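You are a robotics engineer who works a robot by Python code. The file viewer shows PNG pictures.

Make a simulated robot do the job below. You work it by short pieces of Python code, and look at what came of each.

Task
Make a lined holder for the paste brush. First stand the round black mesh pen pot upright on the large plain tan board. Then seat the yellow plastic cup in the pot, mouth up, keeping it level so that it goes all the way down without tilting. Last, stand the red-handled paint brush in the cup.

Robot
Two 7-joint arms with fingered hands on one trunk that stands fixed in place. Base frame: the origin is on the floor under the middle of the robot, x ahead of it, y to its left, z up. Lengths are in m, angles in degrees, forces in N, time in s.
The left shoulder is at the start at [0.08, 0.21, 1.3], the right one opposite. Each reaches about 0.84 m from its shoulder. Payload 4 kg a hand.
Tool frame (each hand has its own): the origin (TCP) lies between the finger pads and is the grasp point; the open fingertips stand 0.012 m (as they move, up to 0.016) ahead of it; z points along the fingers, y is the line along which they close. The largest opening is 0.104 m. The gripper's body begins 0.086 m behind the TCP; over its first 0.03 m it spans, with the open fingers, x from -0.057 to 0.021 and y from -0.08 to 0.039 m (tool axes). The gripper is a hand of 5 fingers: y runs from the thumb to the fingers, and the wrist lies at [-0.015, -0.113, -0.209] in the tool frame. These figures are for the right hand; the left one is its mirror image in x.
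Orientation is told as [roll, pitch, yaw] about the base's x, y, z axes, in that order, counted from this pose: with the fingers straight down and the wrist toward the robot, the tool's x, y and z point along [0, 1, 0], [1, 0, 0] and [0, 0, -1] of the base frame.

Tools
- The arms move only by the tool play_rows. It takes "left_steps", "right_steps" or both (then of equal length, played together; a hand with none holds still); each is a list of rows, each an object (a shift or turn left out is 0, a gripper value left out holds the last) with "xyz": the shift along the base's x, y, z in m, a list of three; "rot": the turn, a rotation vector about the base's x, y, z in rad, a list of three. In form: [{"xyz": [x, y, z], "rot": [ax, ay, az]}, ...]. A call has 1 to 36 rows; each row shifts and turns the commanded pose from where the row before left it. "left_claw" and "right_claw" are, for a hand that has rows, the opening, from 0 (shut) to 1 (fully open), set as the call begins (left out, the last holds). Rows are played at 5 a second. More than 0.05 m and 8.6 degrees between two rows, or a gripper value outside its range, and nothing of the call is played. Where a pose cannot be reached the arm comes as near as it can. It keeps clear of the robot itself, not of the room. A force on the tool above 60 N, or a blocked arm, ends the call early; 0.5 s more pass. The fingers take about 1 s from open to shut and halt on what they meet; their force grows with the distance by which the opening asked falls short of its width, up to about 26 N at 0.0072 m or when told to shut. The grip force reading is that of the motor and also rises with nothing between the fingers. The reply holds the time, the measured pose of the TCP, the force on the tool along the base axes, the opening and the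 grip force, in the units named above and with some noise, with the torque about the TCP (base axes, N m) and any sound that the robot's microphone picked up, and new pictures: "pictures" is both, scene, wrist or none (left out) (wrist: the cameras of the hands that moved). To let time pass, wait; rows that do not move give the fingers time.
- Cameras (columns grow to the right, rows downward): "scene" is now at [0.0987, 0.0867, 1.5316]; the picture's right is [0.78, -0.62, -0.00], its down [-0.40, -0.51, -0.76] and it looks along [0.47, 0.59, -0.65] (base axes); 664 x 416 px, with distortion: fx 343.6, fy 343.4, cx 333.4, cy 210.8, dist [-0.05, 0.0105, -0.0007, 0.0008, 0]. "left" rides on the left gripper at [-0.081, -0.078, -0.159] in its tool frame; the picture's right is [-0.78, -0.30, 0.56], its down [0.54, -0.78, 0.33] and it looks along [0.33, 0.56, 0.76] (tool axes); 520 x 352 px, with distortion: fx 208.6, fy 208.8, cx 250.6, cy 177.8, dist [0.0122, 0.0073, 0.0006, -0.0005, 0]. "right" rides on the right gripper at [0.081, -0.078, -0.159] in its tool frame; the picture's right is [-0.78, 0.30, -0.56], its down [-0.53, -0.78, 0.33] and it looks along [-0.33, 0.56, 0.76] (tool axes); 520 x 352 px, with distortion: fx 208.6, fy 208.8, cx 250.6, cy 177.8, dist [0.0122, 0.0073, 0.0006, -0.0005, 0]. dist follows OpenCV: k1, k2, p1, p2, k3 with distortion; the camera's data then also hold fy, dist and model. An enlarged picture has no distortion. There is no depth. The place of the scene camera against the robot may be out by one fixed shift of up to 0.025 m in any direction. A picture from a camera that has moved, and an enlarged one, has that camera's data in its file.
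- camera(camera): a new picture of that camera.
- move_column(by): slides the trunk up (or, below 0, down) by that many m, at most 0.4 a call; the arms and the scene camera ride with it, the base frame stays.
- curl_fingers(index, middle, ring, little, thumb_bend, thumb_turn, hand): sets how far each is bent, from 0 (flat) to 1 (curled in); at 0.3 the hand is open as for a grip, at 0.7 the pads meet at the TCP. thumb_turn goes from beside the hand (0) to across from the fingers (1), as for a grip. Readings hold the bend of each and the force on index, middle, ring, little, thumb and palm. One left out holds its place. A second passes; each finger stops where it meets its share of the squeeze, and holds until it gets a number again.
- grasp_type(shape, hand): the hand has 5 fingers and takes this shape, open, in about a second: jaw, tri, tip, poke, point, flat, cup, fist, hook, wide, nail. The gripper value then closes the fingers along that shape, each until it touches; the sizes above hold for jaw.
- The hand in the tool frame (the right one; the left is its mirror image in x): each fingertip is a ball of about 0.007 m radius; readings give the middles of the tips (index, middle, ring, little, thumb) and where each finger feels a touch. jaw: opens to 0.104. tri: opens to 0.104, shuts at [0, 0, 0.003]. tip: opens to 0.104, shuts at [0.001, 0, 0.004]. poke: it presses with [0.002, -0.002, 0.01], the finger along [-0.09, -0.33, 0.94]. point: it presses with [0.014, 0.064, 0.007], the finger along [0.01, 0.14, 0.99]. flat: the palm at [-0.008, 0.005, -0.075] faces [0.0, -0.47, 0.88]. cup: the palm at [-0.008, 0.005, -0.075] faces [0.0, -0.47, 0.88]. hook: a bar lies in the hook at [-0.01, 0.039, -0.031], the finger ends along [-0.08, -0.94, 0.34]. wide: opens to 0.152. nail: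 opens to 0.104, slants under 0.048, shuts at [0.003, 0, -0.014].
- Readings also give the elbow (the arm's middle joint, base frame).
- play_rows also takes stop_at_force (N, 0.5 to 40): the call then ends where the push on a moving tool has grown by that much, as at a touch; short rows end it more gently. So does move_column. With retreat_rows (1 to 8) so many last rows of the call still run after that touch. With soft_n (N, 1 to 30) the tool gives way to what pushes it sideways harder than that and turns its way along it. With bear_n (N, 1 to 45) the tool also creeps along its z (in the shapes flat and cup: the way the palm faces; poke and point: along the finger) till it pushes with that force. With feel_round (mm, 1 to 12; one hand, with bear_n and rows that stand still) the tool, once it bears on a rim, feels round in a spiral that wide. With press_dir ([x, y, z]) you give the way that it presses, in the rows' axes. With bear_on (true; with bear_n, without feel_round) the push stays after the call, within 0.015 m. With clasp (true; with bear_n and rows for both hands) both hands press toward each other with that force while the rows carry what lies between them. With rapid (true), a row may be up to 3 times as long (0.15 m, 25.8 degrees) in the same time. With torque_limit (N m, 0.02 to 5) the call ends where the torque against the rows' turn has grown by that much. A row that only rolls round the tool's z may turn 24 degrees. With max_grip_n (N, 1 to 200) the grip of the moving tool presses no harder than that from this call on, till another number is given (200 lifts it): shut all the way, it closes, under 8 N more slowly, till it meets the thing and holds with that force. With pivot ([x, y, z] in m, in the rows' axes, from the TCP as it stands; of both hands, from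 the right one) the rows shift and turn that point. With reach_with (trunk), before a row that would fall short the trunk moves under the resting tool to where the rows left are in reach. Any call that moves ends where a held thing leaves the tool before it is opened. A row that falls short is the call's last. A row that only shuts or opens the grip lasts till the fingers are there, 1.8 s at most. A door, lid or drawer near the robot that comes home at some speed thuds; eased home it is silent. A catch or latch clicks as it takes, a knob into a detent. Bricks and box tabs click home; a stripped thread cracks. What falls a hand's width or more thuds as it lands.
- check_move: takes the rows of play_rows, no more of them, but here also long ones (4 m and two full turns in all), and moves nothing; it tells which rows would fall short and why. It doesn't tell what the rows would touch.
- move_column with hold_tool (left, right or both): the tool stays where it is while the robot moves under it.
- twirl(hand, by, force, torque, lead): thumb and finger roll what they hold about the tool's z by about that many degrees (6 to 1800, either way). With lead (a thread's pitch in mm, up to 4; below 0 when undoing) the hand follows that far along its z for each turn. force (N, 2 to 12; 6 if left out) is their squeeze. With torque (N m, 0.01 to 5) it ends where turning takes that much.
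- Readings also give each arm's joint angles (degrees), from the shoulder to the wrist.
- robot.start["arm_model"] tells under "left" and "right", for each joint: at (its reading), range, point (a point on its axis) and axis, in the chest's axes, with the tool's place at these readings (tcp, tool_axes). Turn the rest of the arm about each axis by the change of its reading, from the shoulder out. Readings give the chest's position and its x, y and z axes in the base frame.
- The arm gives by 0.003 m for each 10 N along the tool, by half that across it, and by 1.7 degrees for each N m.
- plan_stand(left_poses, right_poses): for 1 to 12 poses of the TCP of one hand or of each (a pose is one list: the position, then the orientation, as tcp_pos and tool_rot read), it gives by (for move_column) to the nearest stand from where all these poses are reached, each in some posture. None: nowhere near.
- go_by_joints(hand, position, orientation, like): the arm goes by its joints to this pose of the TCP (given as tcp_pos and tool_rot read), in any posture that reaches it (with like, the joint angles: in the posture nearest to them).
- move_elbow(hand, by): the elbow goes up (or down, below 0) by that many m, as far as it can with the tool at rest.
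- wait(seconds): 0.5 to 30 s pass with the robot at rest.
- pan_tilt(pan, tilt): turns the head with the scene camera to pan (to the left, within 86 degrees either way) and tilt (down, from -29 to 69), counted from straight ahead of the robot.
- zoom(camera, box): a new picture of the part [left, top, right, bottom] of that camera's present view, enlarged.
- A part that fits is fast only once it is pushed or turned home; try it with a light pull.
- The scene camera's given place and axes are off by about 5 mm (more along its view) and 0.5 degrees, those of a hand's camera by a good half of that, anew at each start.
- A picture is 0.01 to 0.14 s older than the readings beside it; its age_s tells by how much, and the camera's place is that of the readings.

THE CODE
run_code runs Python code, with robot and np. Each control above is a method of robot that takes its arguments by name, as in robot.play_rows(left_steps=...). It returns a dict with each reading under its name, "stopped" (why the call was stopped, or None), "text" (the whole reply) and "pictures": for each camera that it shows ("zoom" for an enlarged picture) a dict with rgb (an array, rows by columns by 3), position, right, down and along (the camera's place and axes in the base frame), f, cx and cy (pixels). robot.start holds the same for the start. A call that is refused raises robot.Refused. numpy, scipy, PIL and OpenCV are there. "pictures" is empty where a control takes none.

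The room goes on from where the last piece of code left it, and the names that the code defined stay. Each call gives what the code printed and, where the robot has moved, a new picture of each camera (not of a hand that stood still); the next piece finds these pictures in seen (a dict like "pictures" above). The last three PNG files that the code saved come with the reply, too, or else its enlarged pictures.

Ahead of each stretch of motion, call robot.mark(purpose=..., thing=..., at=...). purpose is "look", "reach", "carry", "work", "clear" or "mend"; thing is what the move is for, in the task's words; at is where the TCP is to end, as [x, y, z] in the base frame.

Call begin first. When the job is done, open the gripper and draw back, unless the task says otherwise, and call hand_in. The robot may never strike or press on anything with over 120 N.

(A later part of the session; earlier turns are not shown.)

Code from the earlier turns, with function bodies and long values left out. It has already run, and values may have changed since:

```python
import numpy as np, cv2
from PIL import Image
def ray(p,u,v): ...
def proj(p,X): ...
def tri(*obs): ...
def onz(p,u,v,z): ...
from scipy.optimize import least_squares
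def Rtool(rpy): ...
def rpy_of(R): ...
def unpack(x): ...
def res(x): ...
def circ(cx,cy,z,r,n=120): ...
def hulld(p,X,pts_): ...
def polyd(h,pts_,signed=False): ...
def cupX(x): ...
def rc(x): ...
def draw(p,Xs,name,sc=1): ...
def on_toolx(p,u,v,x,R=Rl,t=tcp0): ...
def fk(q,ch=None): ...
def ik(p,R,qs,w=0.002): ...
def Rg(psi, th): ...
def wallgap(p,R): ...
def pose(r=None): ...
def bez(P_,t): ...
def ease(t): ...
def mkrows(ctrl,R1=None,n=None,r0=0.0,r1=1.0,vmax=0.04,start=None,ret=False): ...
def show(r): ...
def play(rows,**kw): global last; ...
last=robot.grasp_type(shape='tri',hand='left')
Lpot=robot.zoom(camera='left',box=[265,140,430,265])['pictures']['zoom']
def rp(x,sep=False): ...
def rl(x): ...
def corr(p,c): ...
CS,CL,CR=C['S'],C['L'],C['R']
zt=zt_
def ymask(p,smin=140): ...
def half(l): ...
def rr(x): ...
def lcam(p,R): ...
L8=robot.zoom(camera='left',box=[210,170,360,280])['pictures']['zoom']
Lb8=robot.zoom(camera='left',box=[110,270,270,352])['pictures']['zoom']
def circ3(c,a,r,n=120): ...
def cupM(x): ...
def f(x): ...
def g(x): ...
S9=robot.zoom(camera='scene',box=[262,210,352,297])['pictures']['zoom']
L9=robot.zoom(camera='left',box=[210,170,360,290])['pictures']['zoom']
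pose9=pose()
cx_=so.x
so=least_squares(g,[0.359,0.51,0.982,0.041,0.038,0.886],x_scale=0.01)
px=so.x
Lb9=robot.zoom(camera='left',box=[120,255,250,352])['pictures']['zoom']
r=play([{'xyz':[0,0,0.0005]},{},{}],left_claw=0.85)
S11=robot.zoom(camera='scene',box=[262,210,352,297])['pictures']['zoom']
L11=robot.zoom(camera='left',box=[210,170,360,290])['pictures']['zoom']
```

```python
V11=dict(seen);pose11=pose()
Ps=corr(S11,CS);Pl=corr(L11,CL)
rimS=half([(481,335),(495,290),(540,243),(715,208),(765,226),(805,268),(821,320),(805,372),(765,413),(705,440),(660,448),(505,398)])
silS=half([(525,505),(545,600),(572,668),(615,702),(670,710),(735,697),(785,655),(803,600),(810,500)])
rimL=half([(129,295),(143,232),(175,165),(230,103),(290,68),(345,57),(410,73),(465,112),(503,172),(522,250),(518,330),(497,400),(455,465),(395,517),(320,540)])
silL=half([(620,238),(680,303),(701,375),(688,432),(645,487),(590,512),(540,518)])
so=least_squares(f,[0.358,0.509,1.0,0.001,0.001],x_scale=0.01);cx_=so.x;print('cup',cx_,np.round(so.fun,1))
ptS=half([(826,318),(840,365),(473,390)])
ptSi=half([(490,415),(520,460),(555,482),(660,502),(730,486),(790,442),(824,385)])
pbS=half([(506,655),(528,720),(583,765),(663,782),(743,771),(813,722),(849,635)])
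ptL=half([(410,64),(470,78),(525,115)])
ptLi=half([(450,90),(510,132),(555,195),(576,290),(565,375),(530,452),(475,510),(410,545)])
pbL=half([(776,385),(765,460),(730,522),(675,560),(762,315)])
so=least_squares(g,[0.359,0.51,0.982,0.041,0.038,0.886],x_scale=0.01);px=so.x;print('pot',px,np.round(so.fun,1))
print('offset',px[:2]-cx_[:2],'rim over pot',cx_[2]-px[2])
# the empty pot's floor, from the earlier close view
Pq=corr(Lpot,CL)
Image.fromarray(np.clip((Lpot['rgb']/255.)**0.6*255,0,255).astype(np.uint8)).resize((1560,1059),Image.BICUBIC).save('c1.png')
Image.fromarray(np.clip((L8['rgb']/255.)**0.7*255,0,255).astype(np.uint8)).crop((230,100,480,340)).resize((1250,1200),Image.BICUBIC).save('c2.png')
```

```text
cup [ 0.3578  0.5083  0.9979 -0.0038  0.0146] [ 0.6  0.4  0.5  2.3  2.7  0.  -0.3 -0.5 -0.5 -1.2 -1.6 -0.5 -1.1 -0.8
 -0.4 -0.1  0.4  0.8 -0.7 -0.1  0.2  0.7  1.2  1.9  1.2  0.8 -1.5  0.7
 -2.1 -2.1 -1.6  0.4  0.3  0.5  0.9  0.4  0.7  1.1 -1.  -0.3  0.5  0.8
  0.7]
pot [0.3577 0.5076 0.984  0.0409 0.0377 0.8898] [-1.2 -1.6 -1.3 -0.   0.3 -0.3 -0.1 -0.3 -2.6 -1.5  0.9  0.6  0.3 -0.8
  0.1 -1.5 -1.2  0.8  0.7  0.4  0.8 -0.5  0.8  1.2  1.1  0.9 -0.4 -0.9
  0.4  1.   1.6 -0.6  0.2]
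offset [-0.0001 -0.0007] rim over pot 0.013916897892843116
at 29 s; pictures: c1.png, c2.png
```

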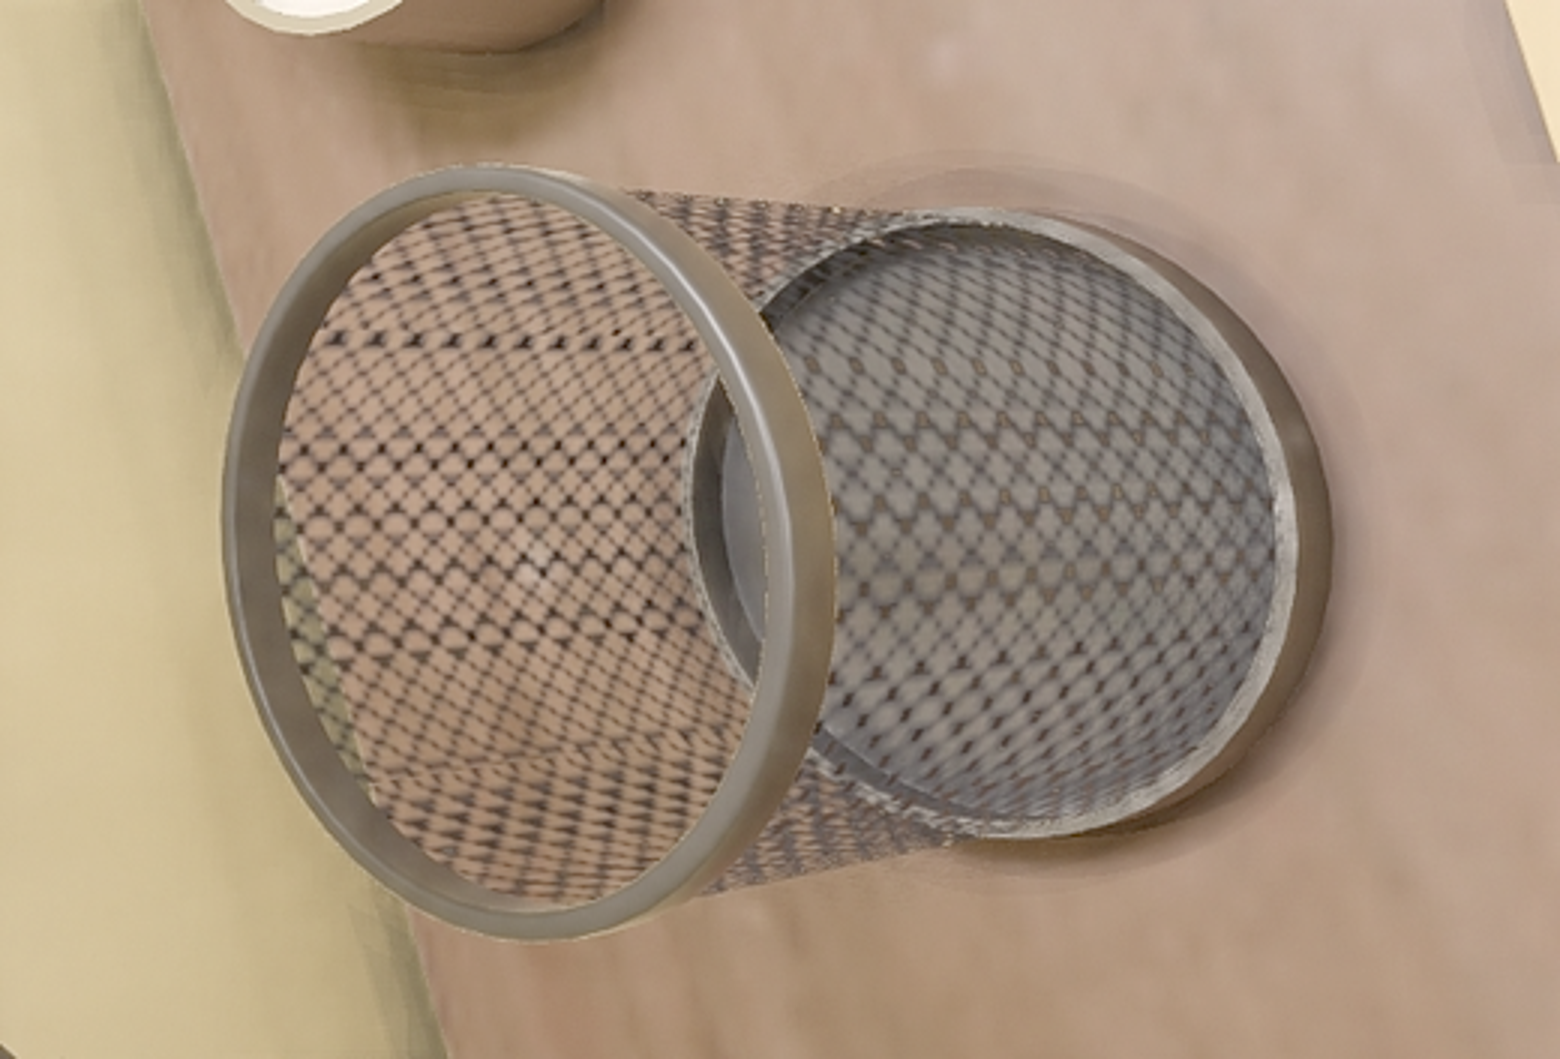

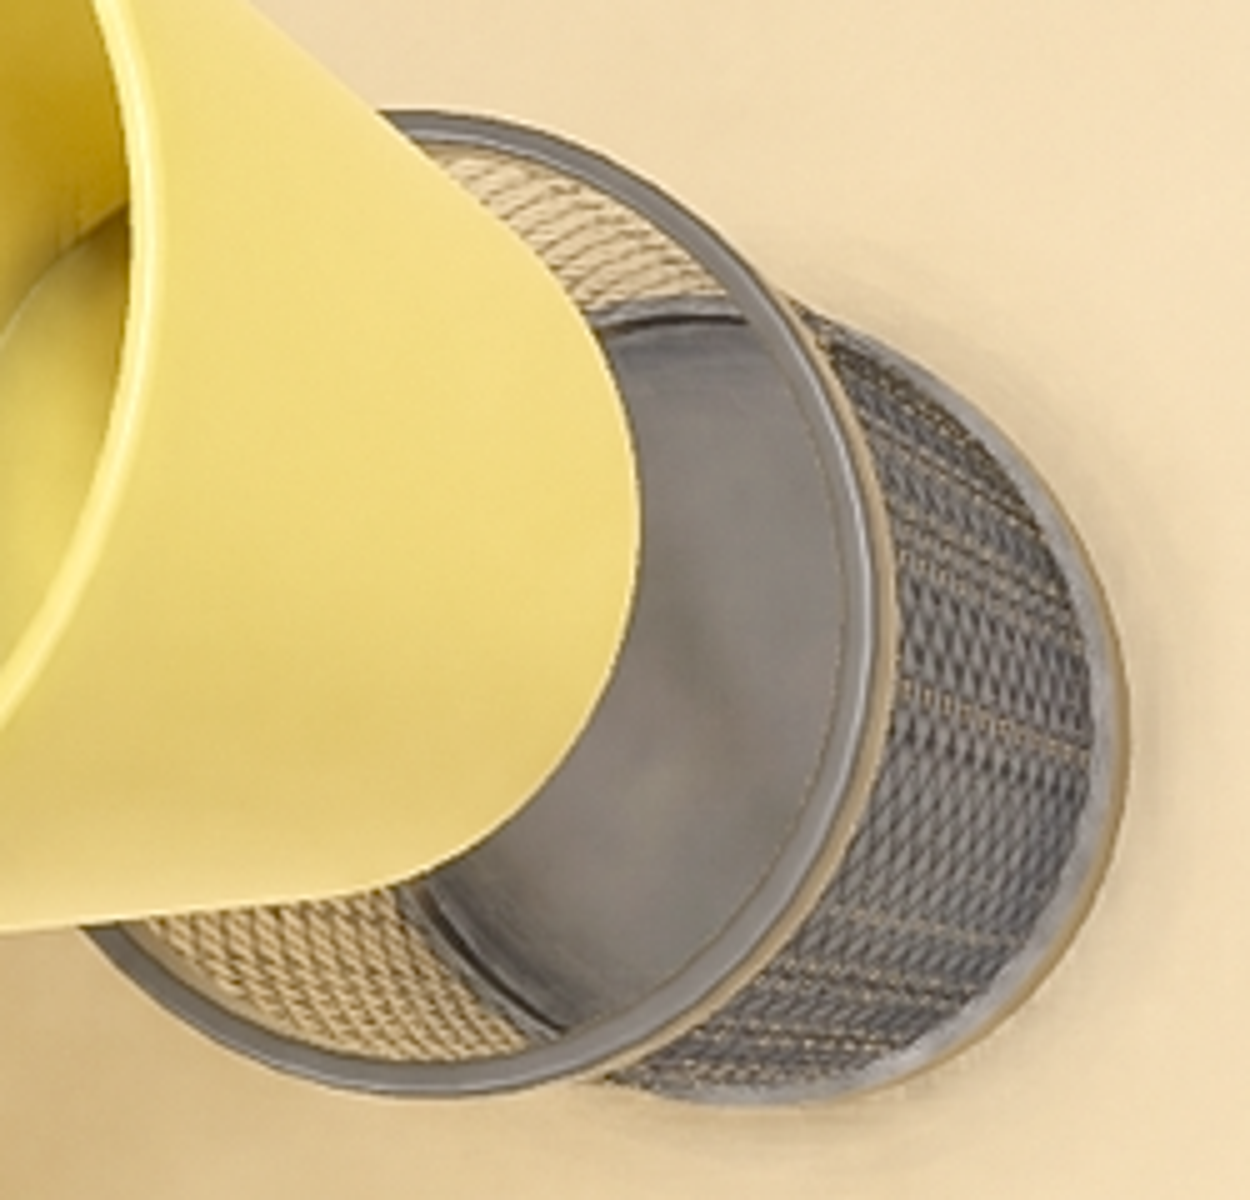

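```python
p_,R_=pose()
robot.mark(purpose='work',thing='yellow plastic cup',at=[0.358,0.510,1.000])
r=play([{'xyz':[0,0,0.009]},{'xyz':[0,0,0.009]}])
r=play([{'xyz':[0,0,0.0]}],left_claw=0.545)
L12=robot.zoom(camera='left',box=[200,150,360,290])['pictures']['zoom']
S12=robot.zoom(camera='scene',box=[262,210,352,297])['pictures']['zoom']
p_,R_=pose();tp=p_+np.array(last['left_fingertips'])@R_.T;print(tp,np.linalg.norm(tp[:,:2]-cx_[:2],axis=1))
```

```text
stopped None
time_s 29.7
left_tcp_pos [0.3574, 0.51, 1.012]
left_tool_rot [0.3, 0.0, 45.2]
left_force [0.4, 0.4, -0.2]
left_moment [0.0, -0.02, 0.01]
left_finger_gap 0.0864
left_grip_force 0.1
left_bend [0.36, 0.36, 0.95, 0.96, 0.37, 0.98]
left_finger forces [0.0, 0.0, 0.0, 0.0, 0.0, 0.1]
left_fingertips [[-0.0088, 0.0508, 0.0038], [0.0087, 0.0507, 0.0036], [0.025, -0.007, -0.0562], [0.0356, -0.0076, -0.062], [0.0, -0.0518, 0.0028]]
left_joint angles [70.8, 20.9, -23.5, 111.9, 8.4, -93.7, 2.6]
left_elbow [0.1009, 0.297, 1.0138]
chest position [0.0026, 0.0021, 1.2991]
stopped None
time_s 31.0
left_tcp_pos [0.3576, 0.51, 1.012]
left_tool_rot [0.3, 0.0, 45.2]
left_force [-0.6, -0.2, 0.9]
left_moment [-0.02, -0.01, -0.01]
left_finger_gap 0.0532
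left_grip_force 0.1
left_bend [0.48, 0.49, 0.96, 0.97, 0.5, 1.0]
left_finger forces [0.1, 0.0, 0.0, 0.0, 0.0, 0.1]
left_fingertips [[-0.0081, 0.0348, 0.0043], [0.0091, 0.0345, 0.0043], [0.025, -0.007, -0.0562], [0.0356, -0.0076, -0.062], [-0.0005, -0.0324, 0.003]]
left_joint angles [70.8, 20.9, -23.6, 111.9, 8.4, -93.6, 2.6]
left_elbow [0.1009, 0.297, 1.0138]
chest position [0.0026, 0.0021, 1.2991]
[[0.3879 0.529  1.0077]
 [0.3754 0.5409 1.0077]
 [0.3351 0.5224 1.0683]
 [0.3272 0.5295 1.0742]
 [0.3351 0.4867 1.009 ]] [0.0365 0.0371 0.0267 0.0372 0.0313]
at 31 s; pictures: scene, left, 070_zoom.png, 071_zoom.png
```

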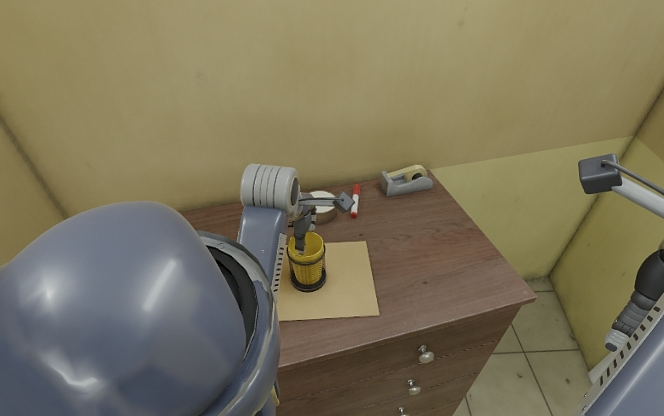

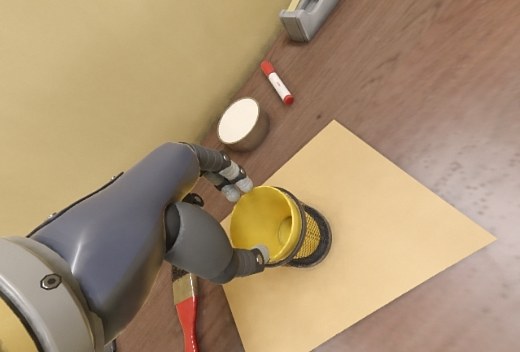

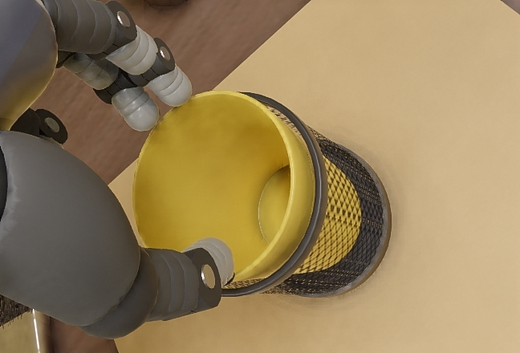

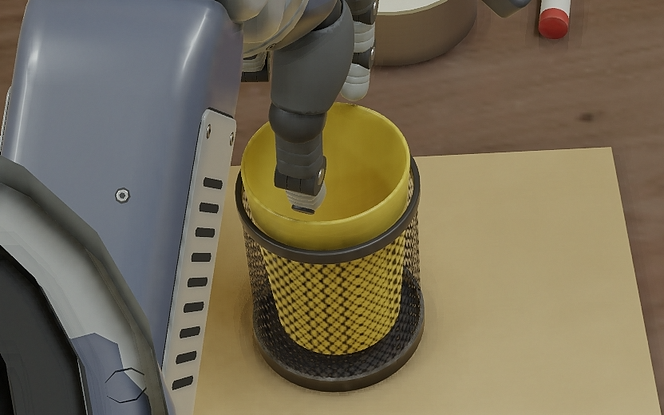

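```python
r=play([{'xyz':[-0.0014,-0.0014,0]}]+[{}]*9,bear_n=10)
print(r['text'][:330])
L13=robot.zoom(camera='left',box=[200,150,360,290])['pictures']['zoom']
S13=robot.zoom(camera='scene',box=[262,210,352,297])['pictures']['zoom']
```

```text
stopped None
time_s 33.5
left_tcp_pos [0.3566, 0.5092, 1.005]
left_tool_rot [0.4, -0.6, 45.2]
left_force [-1.3, 0.8, 12.1]
left_moment [0.02, -0.08, 0.01]
left_finger_gap 0.0565
left_grip_force 6.0
left_bend [0.48, 0.5, 0.96, 0.97, 0.47, 1.0]
left_finger forces [4.1, 2.8, 0.0, 0.0, 5.7, 0.1]
left_fingertips [[-0.0081, 0.0348, 0.0043], [0.0081, 0.0336, 0.0039], [0.0248, -0.0071, -0.0571], [0.0352, -0.0077, -0.0635], [0.0004, -0.0361, 0.0028]]
left_joint angles [71.1, 18.9, -23.5, 111.7, 7.8, -91.0, 1.6]
left_elbow [0.0968, 0.2845, 1.0091]
chest position [0.0015, 0.0009, 1.2989]
left_touch [[-0.0136, 0.0372, 0.0107], [0.0097, 0.0327, 0.0115], None, None, [-0.0003, -0.0349, 0.0088]]
time_s: 33.5
left_tcp_pos: [0.3566, 0.5092, 1.005]
left_tool_rot: [0.4, -0.6, 45.2]
left_force: [-1.3, 0.8, 12.1]
left_mean force: [-0.36, 0.11, 8.5]
left_moment: [0.02, -0.08, 0.01]
left_finger_gap: 0.0565
left_grip_force: 6.0
left_shape: tri
left_bend: [0.48, 0.5, 0.96, 0.97, 0.47, 1.0]
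left_finger forces: [4.1, 2.8, 0.0, 0.0,
at 34 s; pictures: scene, left, 074_zoom.png, 075_zoom.png
```

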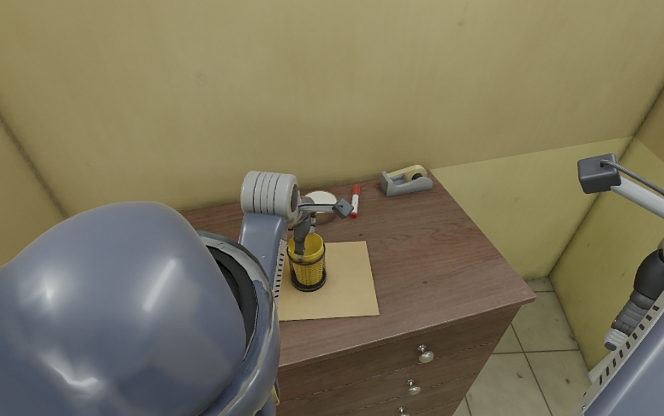

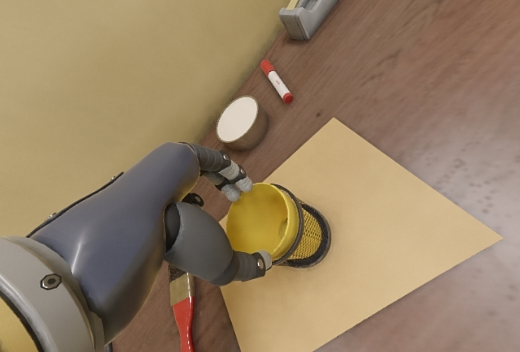

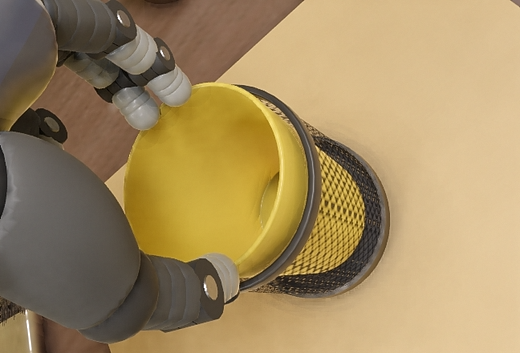

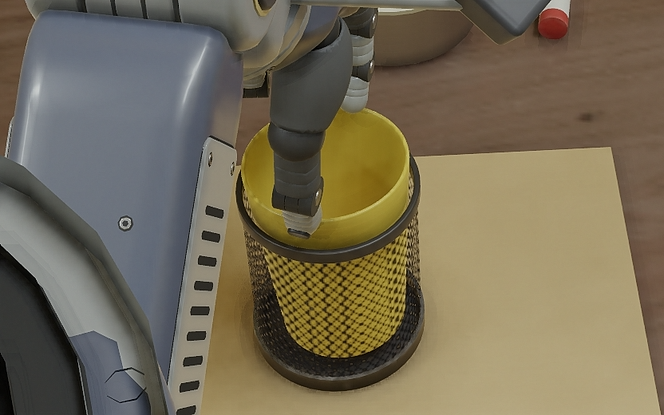

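```python
for n_,p in(('c1.png',S13),('c2.png',L13)):
    Image.fromarray(p['rgb']).resize((p['rgb'].shape[1]*2,p['rgb'].shape[0]*2),Image.BICUBIC).save(n_)
```

```text
at 34 s; pictures: c1.png, c2.png
```

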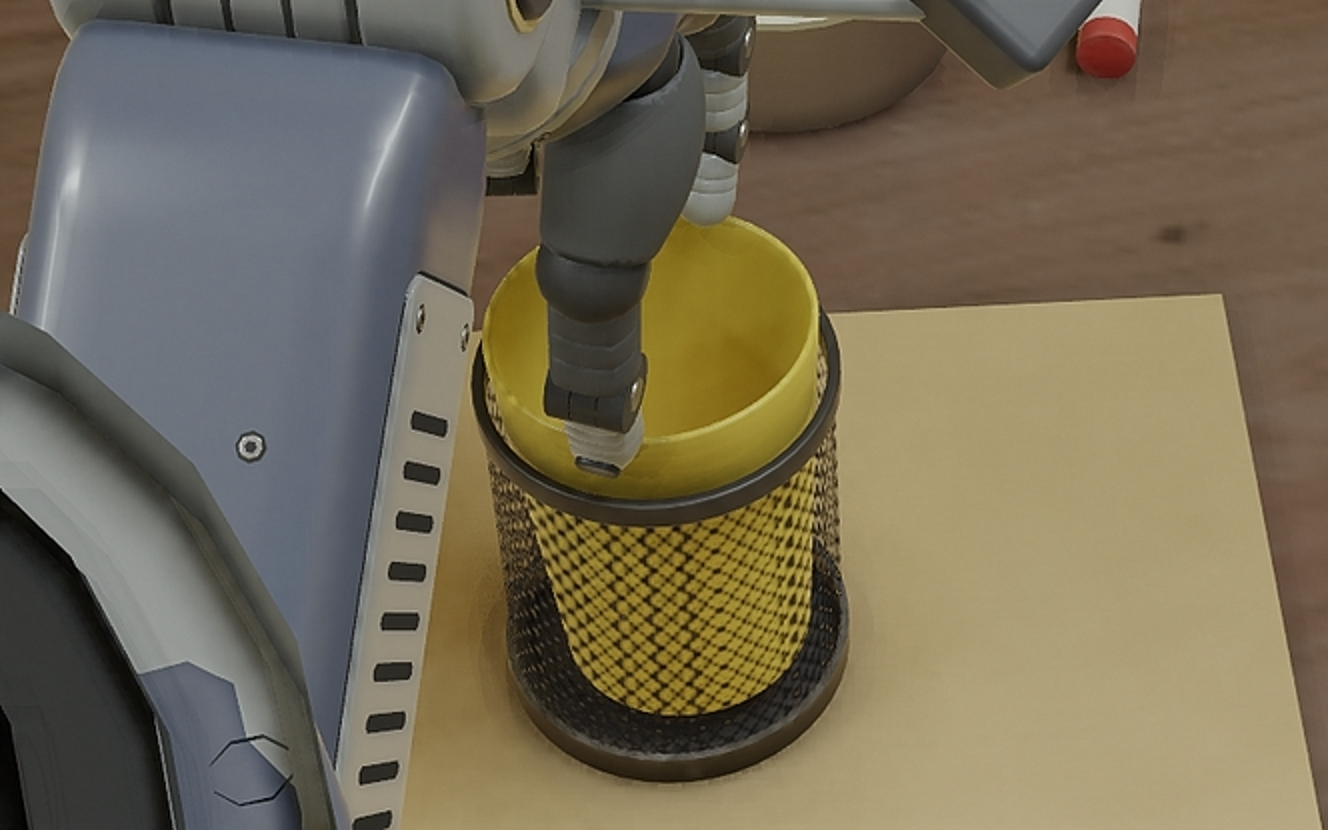

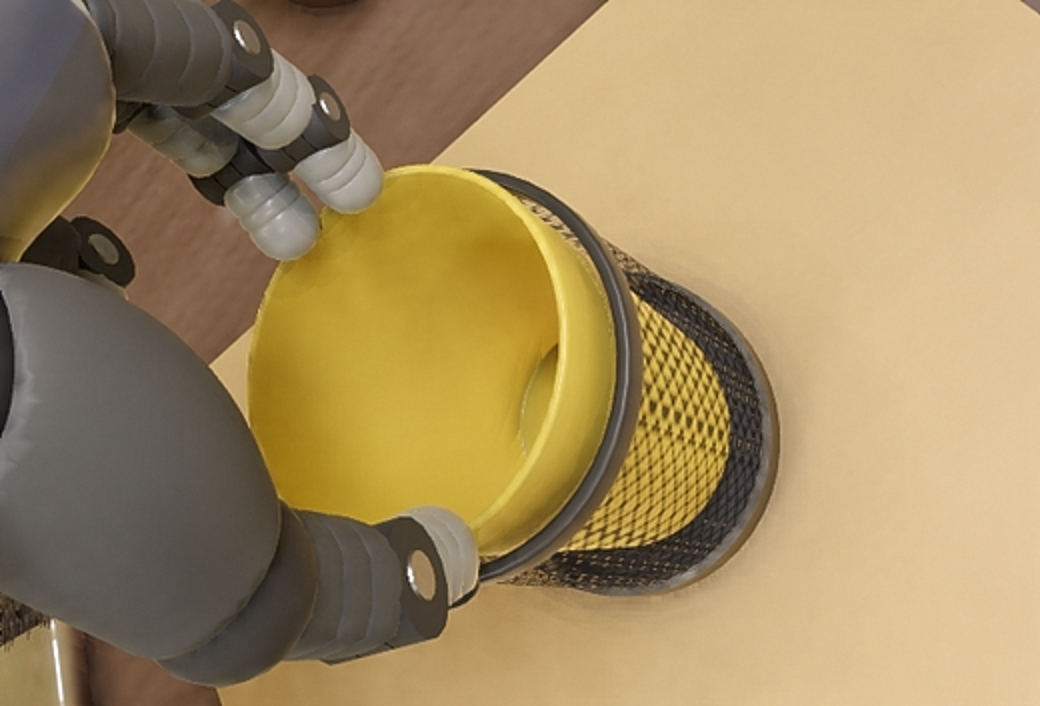

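```python
Ps=corr(S13,CS);Pl=corr(L13,CL)
rimS=half([(482,340),(495,295),(535,250),(740,217),(780,240),(808,275),(819,320),(803,368),(765,408),(705,434),(660,442),(505,398)])
silS=half([(530,510),(555,600),(578,672),(620,708),(675,716),(740,703),(792,662),(810,610),(817,500)])
rimL=half([(247,380),(255,325),(275,270),(390,170),(430,165),(480,175),(525,208),(556,265),(570,335),(565,400),(545,455),(510,505)])
silL=half([(660,313),(710,365),(730,430),(718,480),(683,527),(630,548),(580,551)])
so=least_squares(f,[0.358,0.509,1.0,0.001,0.001],x_scale=0.01);cx_=so.x;print('cup',cx_,np.degrees(cx_[3:]),np.round(so.fun,1))
```

```text
cup [0.3589 0.5088 0.9972 0.0074 0.0424] [0.4245 2.432 ] [ 1.8  0.8  0.6  1.5  0.1 -1.9 -2.3 -1.9 -0.6 -1.2 -1.3  2.1 -0.4 -0.
  0.9  0.8  0.2  0.1 -0.4 -1.8 -0.9  0.7  1.4  1.3  0.6  1.  -1.4 -2.2
 -0.5 -0.6 -0.9 -0.3 -1.1 -2.9 -2.5 -2.9 -0.9  0.1  2.2  2.1]
at 34 s; pictures: none, as the robot has not moved
```

```python
robot.mark(purpose='work',thing='yellow plastic cup',at=[0.357,0.509,1.000])
rows=[{},{}]+[{'rot':[0,0,np.radians(3.0)]}]*13+[{},{}]
r=play(rows,bear_n=3)
print(r['text'][:330])
L14=robot.zoom(camera='left',box=[200,150,360,290])['pictures']['zoom']
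S14=robot.zoom(camera='scene',box=[262,210,352,297])['pictures']['zoom']
for n_,p in(('c1.png',S14),('c2.png',L14)):
    Image.fromarray(p['rgb']).resize((p['rgb'].shape[1]*2,p['rgb'].shape[0]*2),Image.BICUBIC).save(n_)
```

```text
stopped None
time_s 37.1
left_tcp_pos [0.3549, 0.5087, 1.0042]
left_tool_rot [0.0, 0.2, 84.1]
left_force [-0.9, -0.1, 2.7]
left_moment [-0.05, 0.05, -0.07]
left_finger_gap 0.0555
left_grip_force 0.1
left_bend [0.48, 0.49, 0.96, 0.97, 0.49, 1.0]
left_finger forces [0.0, 0.9, 0.0, 0.0, 1.8, 0.0]
left_fingertips [[-0.0081, 0.0348, 0.0043], [0.0078, 0.0355, 0.0033], [0.0245, -0.0067, -0.0557], [0.0352, -0.0077, -0.0635], [0.001, -0.0361, 0.0031]]
left_joint angles [57.5, 22.6, -24.8, 108.0, -19.4, -103.6, 42.8]
left_elbow [0.1247, 0.2987, 1.0161]
chest position [0.0019, 0.0023, 1.3005]
left_touch [None, [0.0049, 0.0326, 0.0123], None, None, [0.0011, -0.0361, 0.0107]]
time_s: 37.1
left_tcp_pos: [0.3549, 0.5087, 1.0042]
left_tool_rot: [0.0, 0.2, 84.1]
left_force: [-0.9, -0.1, 2.7]
left_mean force: [-0.82, 0.04, 2.73]
left_moment: [-0.05, 0.05, -0.07]
left_finger_gap: 0.0555
left_grip_force: 0.1
left_shape: tri
left_bend: [0.48, 0.49, 0.96, 0.97, 0.49, 1.0]
left_finger forces: [0.0, 0.9, 0.0, 0
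at 37 s; pictures: scene, left, c1.png, c2.png
```

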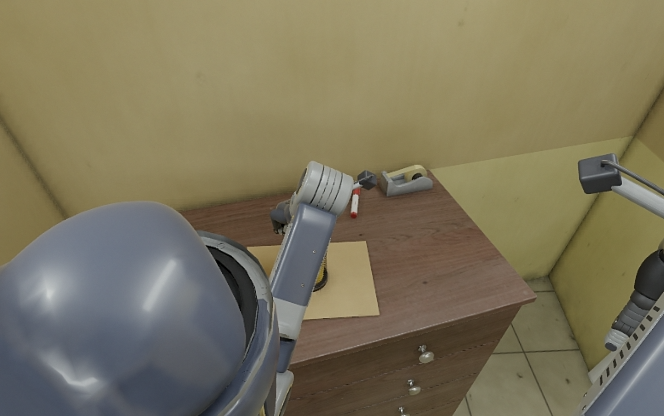

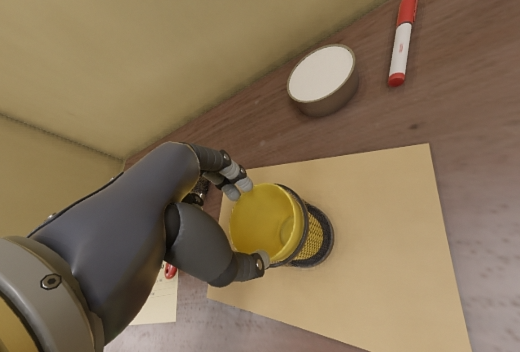

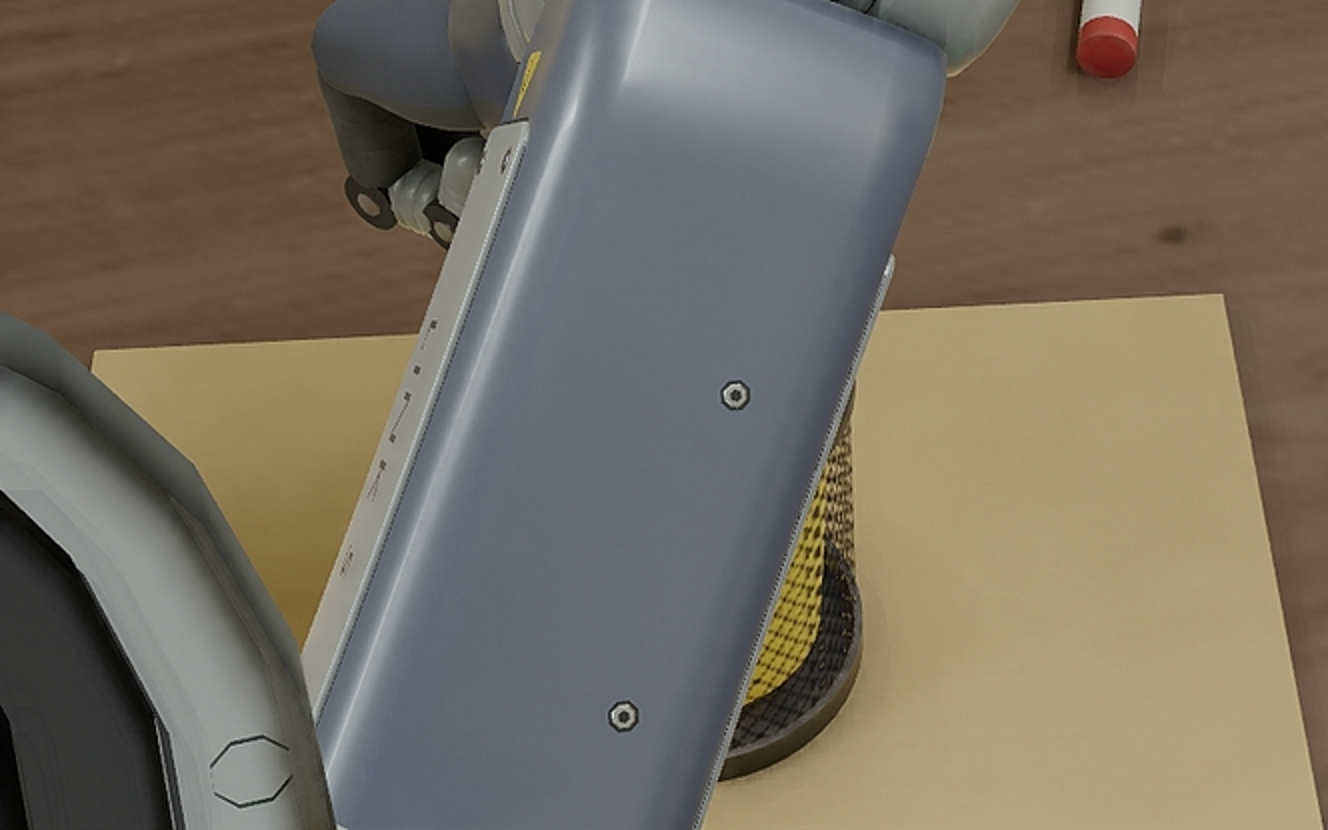

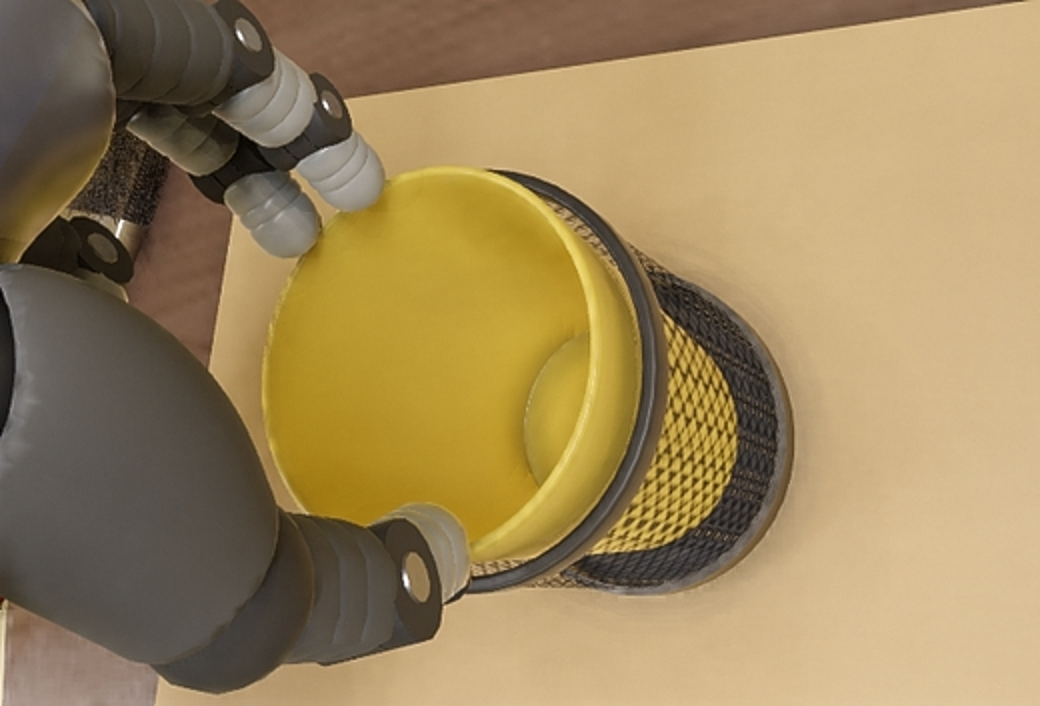

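```python
V14=dict(seen);pose14=pose()
Ps=corr(S14,CS);Pl=corr(L14,CL)
rimL=half([(262,385),(272,325),(295,268),(390,181),(455,166),(510,180),(555,215),(587,268),(603,340),(598,405),(575,470),(535,525),(490,560),(300,505),(272,450)])
silL=half([(680,331),(720,375),(737,435),(727,485),(695,527),(645,548),(600,553)])
silS=half([(824,560),(821,630),(800,670),(760,698)])
def f1(x):
    T,A=cupM(x)
    return np.r_[polyd(proj(Pl,T),rimL),hulld(Ps,A,silS),hulld(Pl,A,silL)]
so=least_squares(f1,[0.358,0.509,1.0,0.001,0.001],x_scale=0.01);cx_=so.x;print('cup',cx_,np.degrees(cx_[3:]),np.round(so.fun,1))
pbS=half([(861,630),(850,685),(810,742),(740,777)])
ptL=half([(495,169),(545,182),(590,211)])
ptLi=half([(540,197),(590,238),(627,300),(642,370),(632,440),(600,505),(550,555),(490,576)])
pbL=half([(794,430),(785,495),(752,550),(700,582),(780,365)])
def g1(x):
    T=circ(x[0],x[1],x[2]-0.001,0.0409);Ti=circ(x[0],x[1],x[2],0.0377);B=circ(x[0],x[1],x[2]-0.0942,0.0409)
    return np.r_[polyd(proj(Ps,B),pbS),polyd(proj(Pl,T),ptL),polyd(proj(Pl,Ti),ptLi),polyd(proj(Pl,B),pbL)]
so=least_squares(g1,[0.359,0.51,0.984],x_scale=0.01);px=so.x;print('pot',px,np.round(so.fun,1))
print('rim over pot',cx_[2]-px[2])
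a_=robot.zoom(camera='left',box=[270,180,345,275])['pictures']['zoom']
Lb14=robot.zoom(camera='left',box=[110,230,230,340])['pictures']['zoom']
```

```text
cup [ 0.3613  0.5049  0.9966 -0.0066  0.0151] [-0.376   0.8639] [ 0.7  0.2  0.6  0.5  1.6  1.  -0.1 -1.1 -1.1 -0.8  0.1  1.   2.3 -1.7
 -0.4  2.7  0.5  0.2  1.3  1.1 -0.1 -1.8 -2.2 -1.5  0.5  0.7]
pot [0.3611 0.5054 0.9824] [-3.5 -4.6 -2.1 -1.5  1.4  0.3 -0.6  0.2 -1.6 -1.   1.   1.7  2.2  2.9
  0.8  1.   0.7  0.1 -2.2  2.4]
rim over pot 0.014202618950362345
at 37 s; pictures: 081_zoom.png, 082_zoom.png
```

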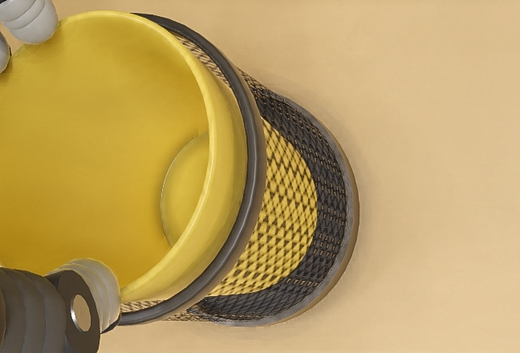

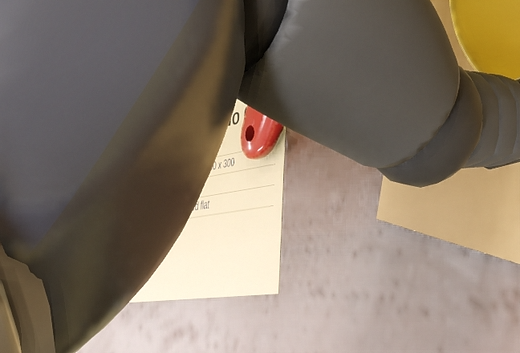

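```python
def rim_in_tool(p,pts_,ps):
    Pl=corr(p,CL);p0,R0_=ps
    def h(x): return polyd(proj(Pl,circ(x[0],x[1],x[2],0.0368)),pts_)
    so=least_squares(h,p0+[0,0,0.0],x_scale=0.01)
    return so.x,R0_.T@(so.x-p0),np.std(so.fun)
r9=half([(127,300),(140,235),(168,175),(345,57),(410,72),(465,110),(503,172),(522,250),(518,330),(497,400),(455,465)])
print('held',rim_in_tool(L9,r9,pose9))
print('now',rim_in_tool(L14,rimL,pose14))
for nm,p,ps in(('L9',L9,pose9),('L14',L14,pose14)): print(nm,ps[1].T@(np.array(p['position'])-ps[0]))
# brush from the three hand views so far
zb=zt+0.008
print('handle end',onz(corr(Lb14,CL),255,158,zb+.002),'hole',onz(corr(Lb14,CL),250,133,zb+.005))
Pb9=corr(Lb9,CL);Pb8=corr(Lb8,CL)
print('ferrule far/handle',tri((Pb9,224,189),(Pb8,329,169.5),),onz(Pb9,224,189,zt+.011),onz(Pb9,311,151,zt+.004))
print('ferrule far/bristle',onz(Pb9,216,109,zt+.011))
print('glint',tri((Pb9,290,152),(Pb8,384,143)))
```

```text
held (array([0.3592, 0.5099, 1.0158]), array([-0.0018, -0.0011, -0.0035]), np.float64(0.5288388691026574))
now (array([0.3612, 0.5052, 0.9961]), array([-0.0066, -0.0028,  0.0081]), np.float64(1.0684524653848437))
L9 [-0.082  -0.0791 -0.1609]
L14 [-0.0826 -0.0786 -0.1607]
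handle end [0.1047 0.5702 0.8923] hole [0.1073 0.5833 0.8953]
ferrule far/handle (array([0.1723, 0.6806, 0.8967]), [0.0001, 0.0001]) [0.17   0.6842 0.8933] [0.2061 0.6474 0.8863]
ferrule far/bristle [0.1948 0.71   0.8933]
glint (array([0.2077, 0.6452, 0.9013]), [0.0005, 0.0005])
at 37 s; pictures: none, as the robot has not moved
```

```python
p_,R_=pose()
robot.mark(purpose='work',thing='yellow plastic cup',at=(p_+[0.0046,-0.0022,-0.010]).tolist())
r=play([{'xyz':[0.001,-0.0005,0.002]},{'xyz':[0.0026,-0.0012,0.0]},{'xyz':[0.001,-0.0005,-0.004]},{'xyz':[0,0,-0.005]},{'xyz':[0,0,-0.0025]}],left_claw=0.85)
L15=robot.zoom(camera='left',box=[210,170,360,290])['pictures']['zoom']
Image.fromarray(L15['rgb']).resize((1040,706),Image.BICUBIC).save('c1.png')
```

```text
stopped None
time_s 38.6
left_tcp_pos [0.361, 0.5055, 0.9942]
left_tool_rot [0.0, 0.2, 84.0]
left_force [-0.6, 0.1, 0.1]
left_moment [0.0, 0.0, -0.02]
left_finger_gap 0.0893
left_grip_force 0.1
left_bend [0.36, 0.36, 0.95, 0.96, 0.36, 0.98]
left_finger forces [0.1, 0.0, 0.0, 0.0, 0.1, 0.1]
left_fingertips [[-0.009, 0.051, 0.0042], [0.0085, 0.051, 0.0035], [0.0256, -0.0069, -0.0548], [0.0364, -0.0076, -0.0616], [0.0, -0.0522, 0.0028]]
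left_joint angles [56.9, 21.3, -25.1, 106.9, -20.0, -101.8, 44.1]
left_elbow [0.1235, 0.2907, 1.0143]
chest position [0.0023, 0.0026, 1.3005]
at 39 s; pictures: scene, left, c1.png
```

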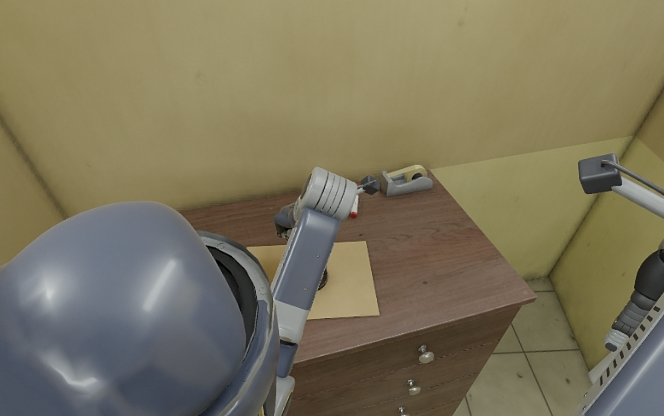

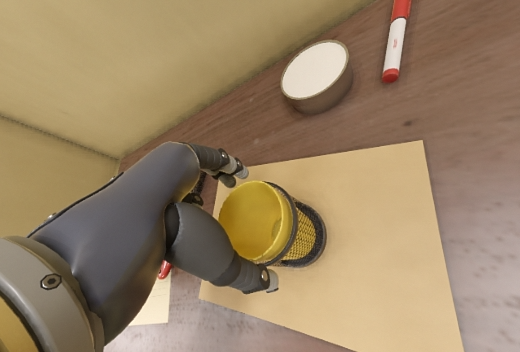

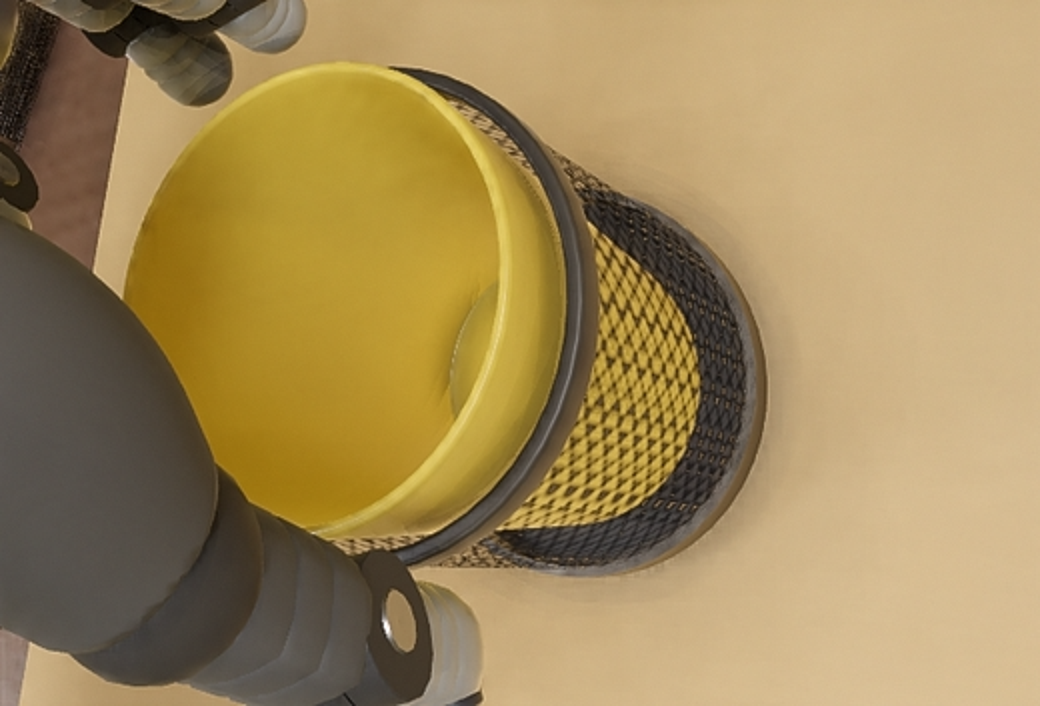

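```python
pose15=pose();Pl=corr(L15,CL)
rimL=half([(124,290),(140,232),(172,168),(225,108),(285,72),(340,61),(400,75),(452,112),(492,172),(510,250),(506,330),(485,398),(443,463),(385,515),(318,540)])
silL=half([(610,238),(675,305),(700,385),(688,440),(645,497),(590,521),(520,529)])
def f2(x):
    T,A=cupM(x);return np.r_[polyd(proj(Pl,T),rimL),hulld(Pl,A,silL)]
so=least_squares(f2,[0.358,0.509,1.0,0.001,0.001],x_scale=0.01);cx_=so.x;print('cup',cx_,np.degrees(cx_[3:]),np.round(so.fun,1))
ptL=half([(400,67),(460,80),(515,117)])
ptLi=half([(445,96),(500,135),(545,197),(566,290),(555,375),(520,452),(465,512),(400,550)])
pbL=half([(767,385),(756,460),(722,522),(668,560),(753,315)])
def g2(x):
    T=circ(x[0],x[1],x[2]-0.001,0.0409);Ti=circ(x[0],x[1],x[2],0.0377);B=circ(x[0],x[1],x[2]-0.0942,0.0409)
    return np.r_[polyd(proj(Pl,T),ptL),polyd(proj(Pl,Ti),ptLi),polyd(proj(Pl,B),pbL)]
so=least_squares(g2,[0.359,0.51,0.984],x_scale=0.01);px=so.x;print('pot',px,np.round(so.fun,1))
print('rim over pot',cx_[2]-px[2],pose15[1].T@(cx_[:3]-pose15[0]))
```

```text
cup [ 0.3617  0.5053  0.9961 -0.0227  0.0338] [-1.2979  1.9379] [ 0.6  0.2  0.1  0.4  0.9  1.  -0.3 -0.7  0.   0.2  0.8  1.1  0.2  0.
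 -1.1  0.7  1.7 -0.6 -0.3 -0.3  0.5 -0.5]
pot [0.3625 0.5039 0.984 ] [ 0.   0.3 -0.2 -0.5 -1.4  0.1  0.5  0.1 -0.4 -1.2 -0.2  0.4  0.7  1.4
 -0.9  0.4]
rim over pot 0.012140424577108955 [-0.0007 -0.0002 -0.0019]
at 39 s; pictures: none, as the robot has not moved
```

```python
r=play([{'xyz':[0,0,0.001]},{},{},{},{},{},{}],left_claw=0.0,max_grip_n=8)
pose16=pose();L16=robot.zoom(camera='left',box=[210,170,360,290])['pictures']['zoom']
r=play([{'xyz':[0,0,0.003]},{'xyz':[0,0,0.003]},{'xyz':[0,0,0.002]},{},{},{}])
print(r['text'][:260])
pose17=pose();L17=robot.zoom(camera='left',box=[210,170,360,290])['pictures']['zoom']
Image.fromarray(L16['rgb']).resize((1040,706),Image.BICUBIC).save('c1.png')
Image.fromarray(L17['rgb']).resize((1040,706),Image.BICUBIC).save('c2.png')
```

```text
stopped None
time_s 40.4
left_tcp_pos [0.3611, 0.5058, 0.9955]
left_tool_rot [-0.1, 0.2, 84.0]
left_force [0.1, 0.1, 1.0]
left_moment [-0.02, 0.01, -0.02]
left_finger_gap 0.0669
left_grip_force 8.1
left_bend [0.44, 0.45, 0.98, 1.0, 0.44, 0.99]
left_finger forces [3.2, 4.4, 0.0, 0.0, 7.4, 0.0]
left_fingertips [[-0.0094, 0.0402, 0.0036], [0.0088, 0.0394, 0.0038], [0.0259, -0.0071, -0.0599], [0.0352, -0.0079, -0.0668], [0.0003, -0.0421, 0.0027]]
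left_joint angles [56.8, 21.5, -25.1, 106.8, -20.0, -101.9, 44.2]
left_elbow [0.1229, 0.2903, 1.0149]
chest position [0.0023, 0.0027, 1.3005]
left_touch [[-0.0086, 0.035, 0.0027], [0.0088, 0.0352, 0.0041], None, None, [-0.0001, -0.037, 0.0034]]
stopped None
time_s 41.7
left_tcp_pos [0.3607, 0.5061, 1.0039]
left_tool_rot [-0.1, 0.2, 84.0]
left_force [-0.1, 0.7, -1.8]
left_moment [0.0, 0.0, -0.01]
left_finger_gap 0.067
left_grip_force 8.3
left_bend [0.44, 0.45, 1.0, 1.0, 0.44, 0.99]
left_finger forces [3.3, 4.5, 0.1, 0.0, 7.6, 0.0]
left_fingertips [[-0.0094, 0.0402, 0.0036], [0.0088, 0.0394, 0.0038], [0.0254, -0.004, -0.0658], [0.0373, -0.0049, -0.0706], [0.0003, -0.0421, 0.0027]]
left_joint angles [56.6, 22.6, -24.8, 107.6, -19.7, -103.5, 43.5]
left_elbow [0.1273, 0.298, 1.0158]
chest position [0.0024, 0.0028, 1.3005]
left_touch [[-0.007, 0.0349, 0.003], [0.0084, 0.0354, 0.0019], None, None, [-0.0006, -0.0364, 0.0026]]
time_s: 41.7
left_tcp_pos: [0.3607, 0.5061, 1.0039]
left_tool_rot: [-0.1, 0.2, 84.0]
left_force: [-0.1, 0.7, -1.8]
left_mean force: [0.32, -0.23, -1.45]
left_moment: [0.0, 0.0, -0.01]
left_finger_gap: 0.067
left_grip_force: 8.3
left_shape: tri
left_bend: [0.44
at 42 s; pictures: scene, left, c1.png, c2.png
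```

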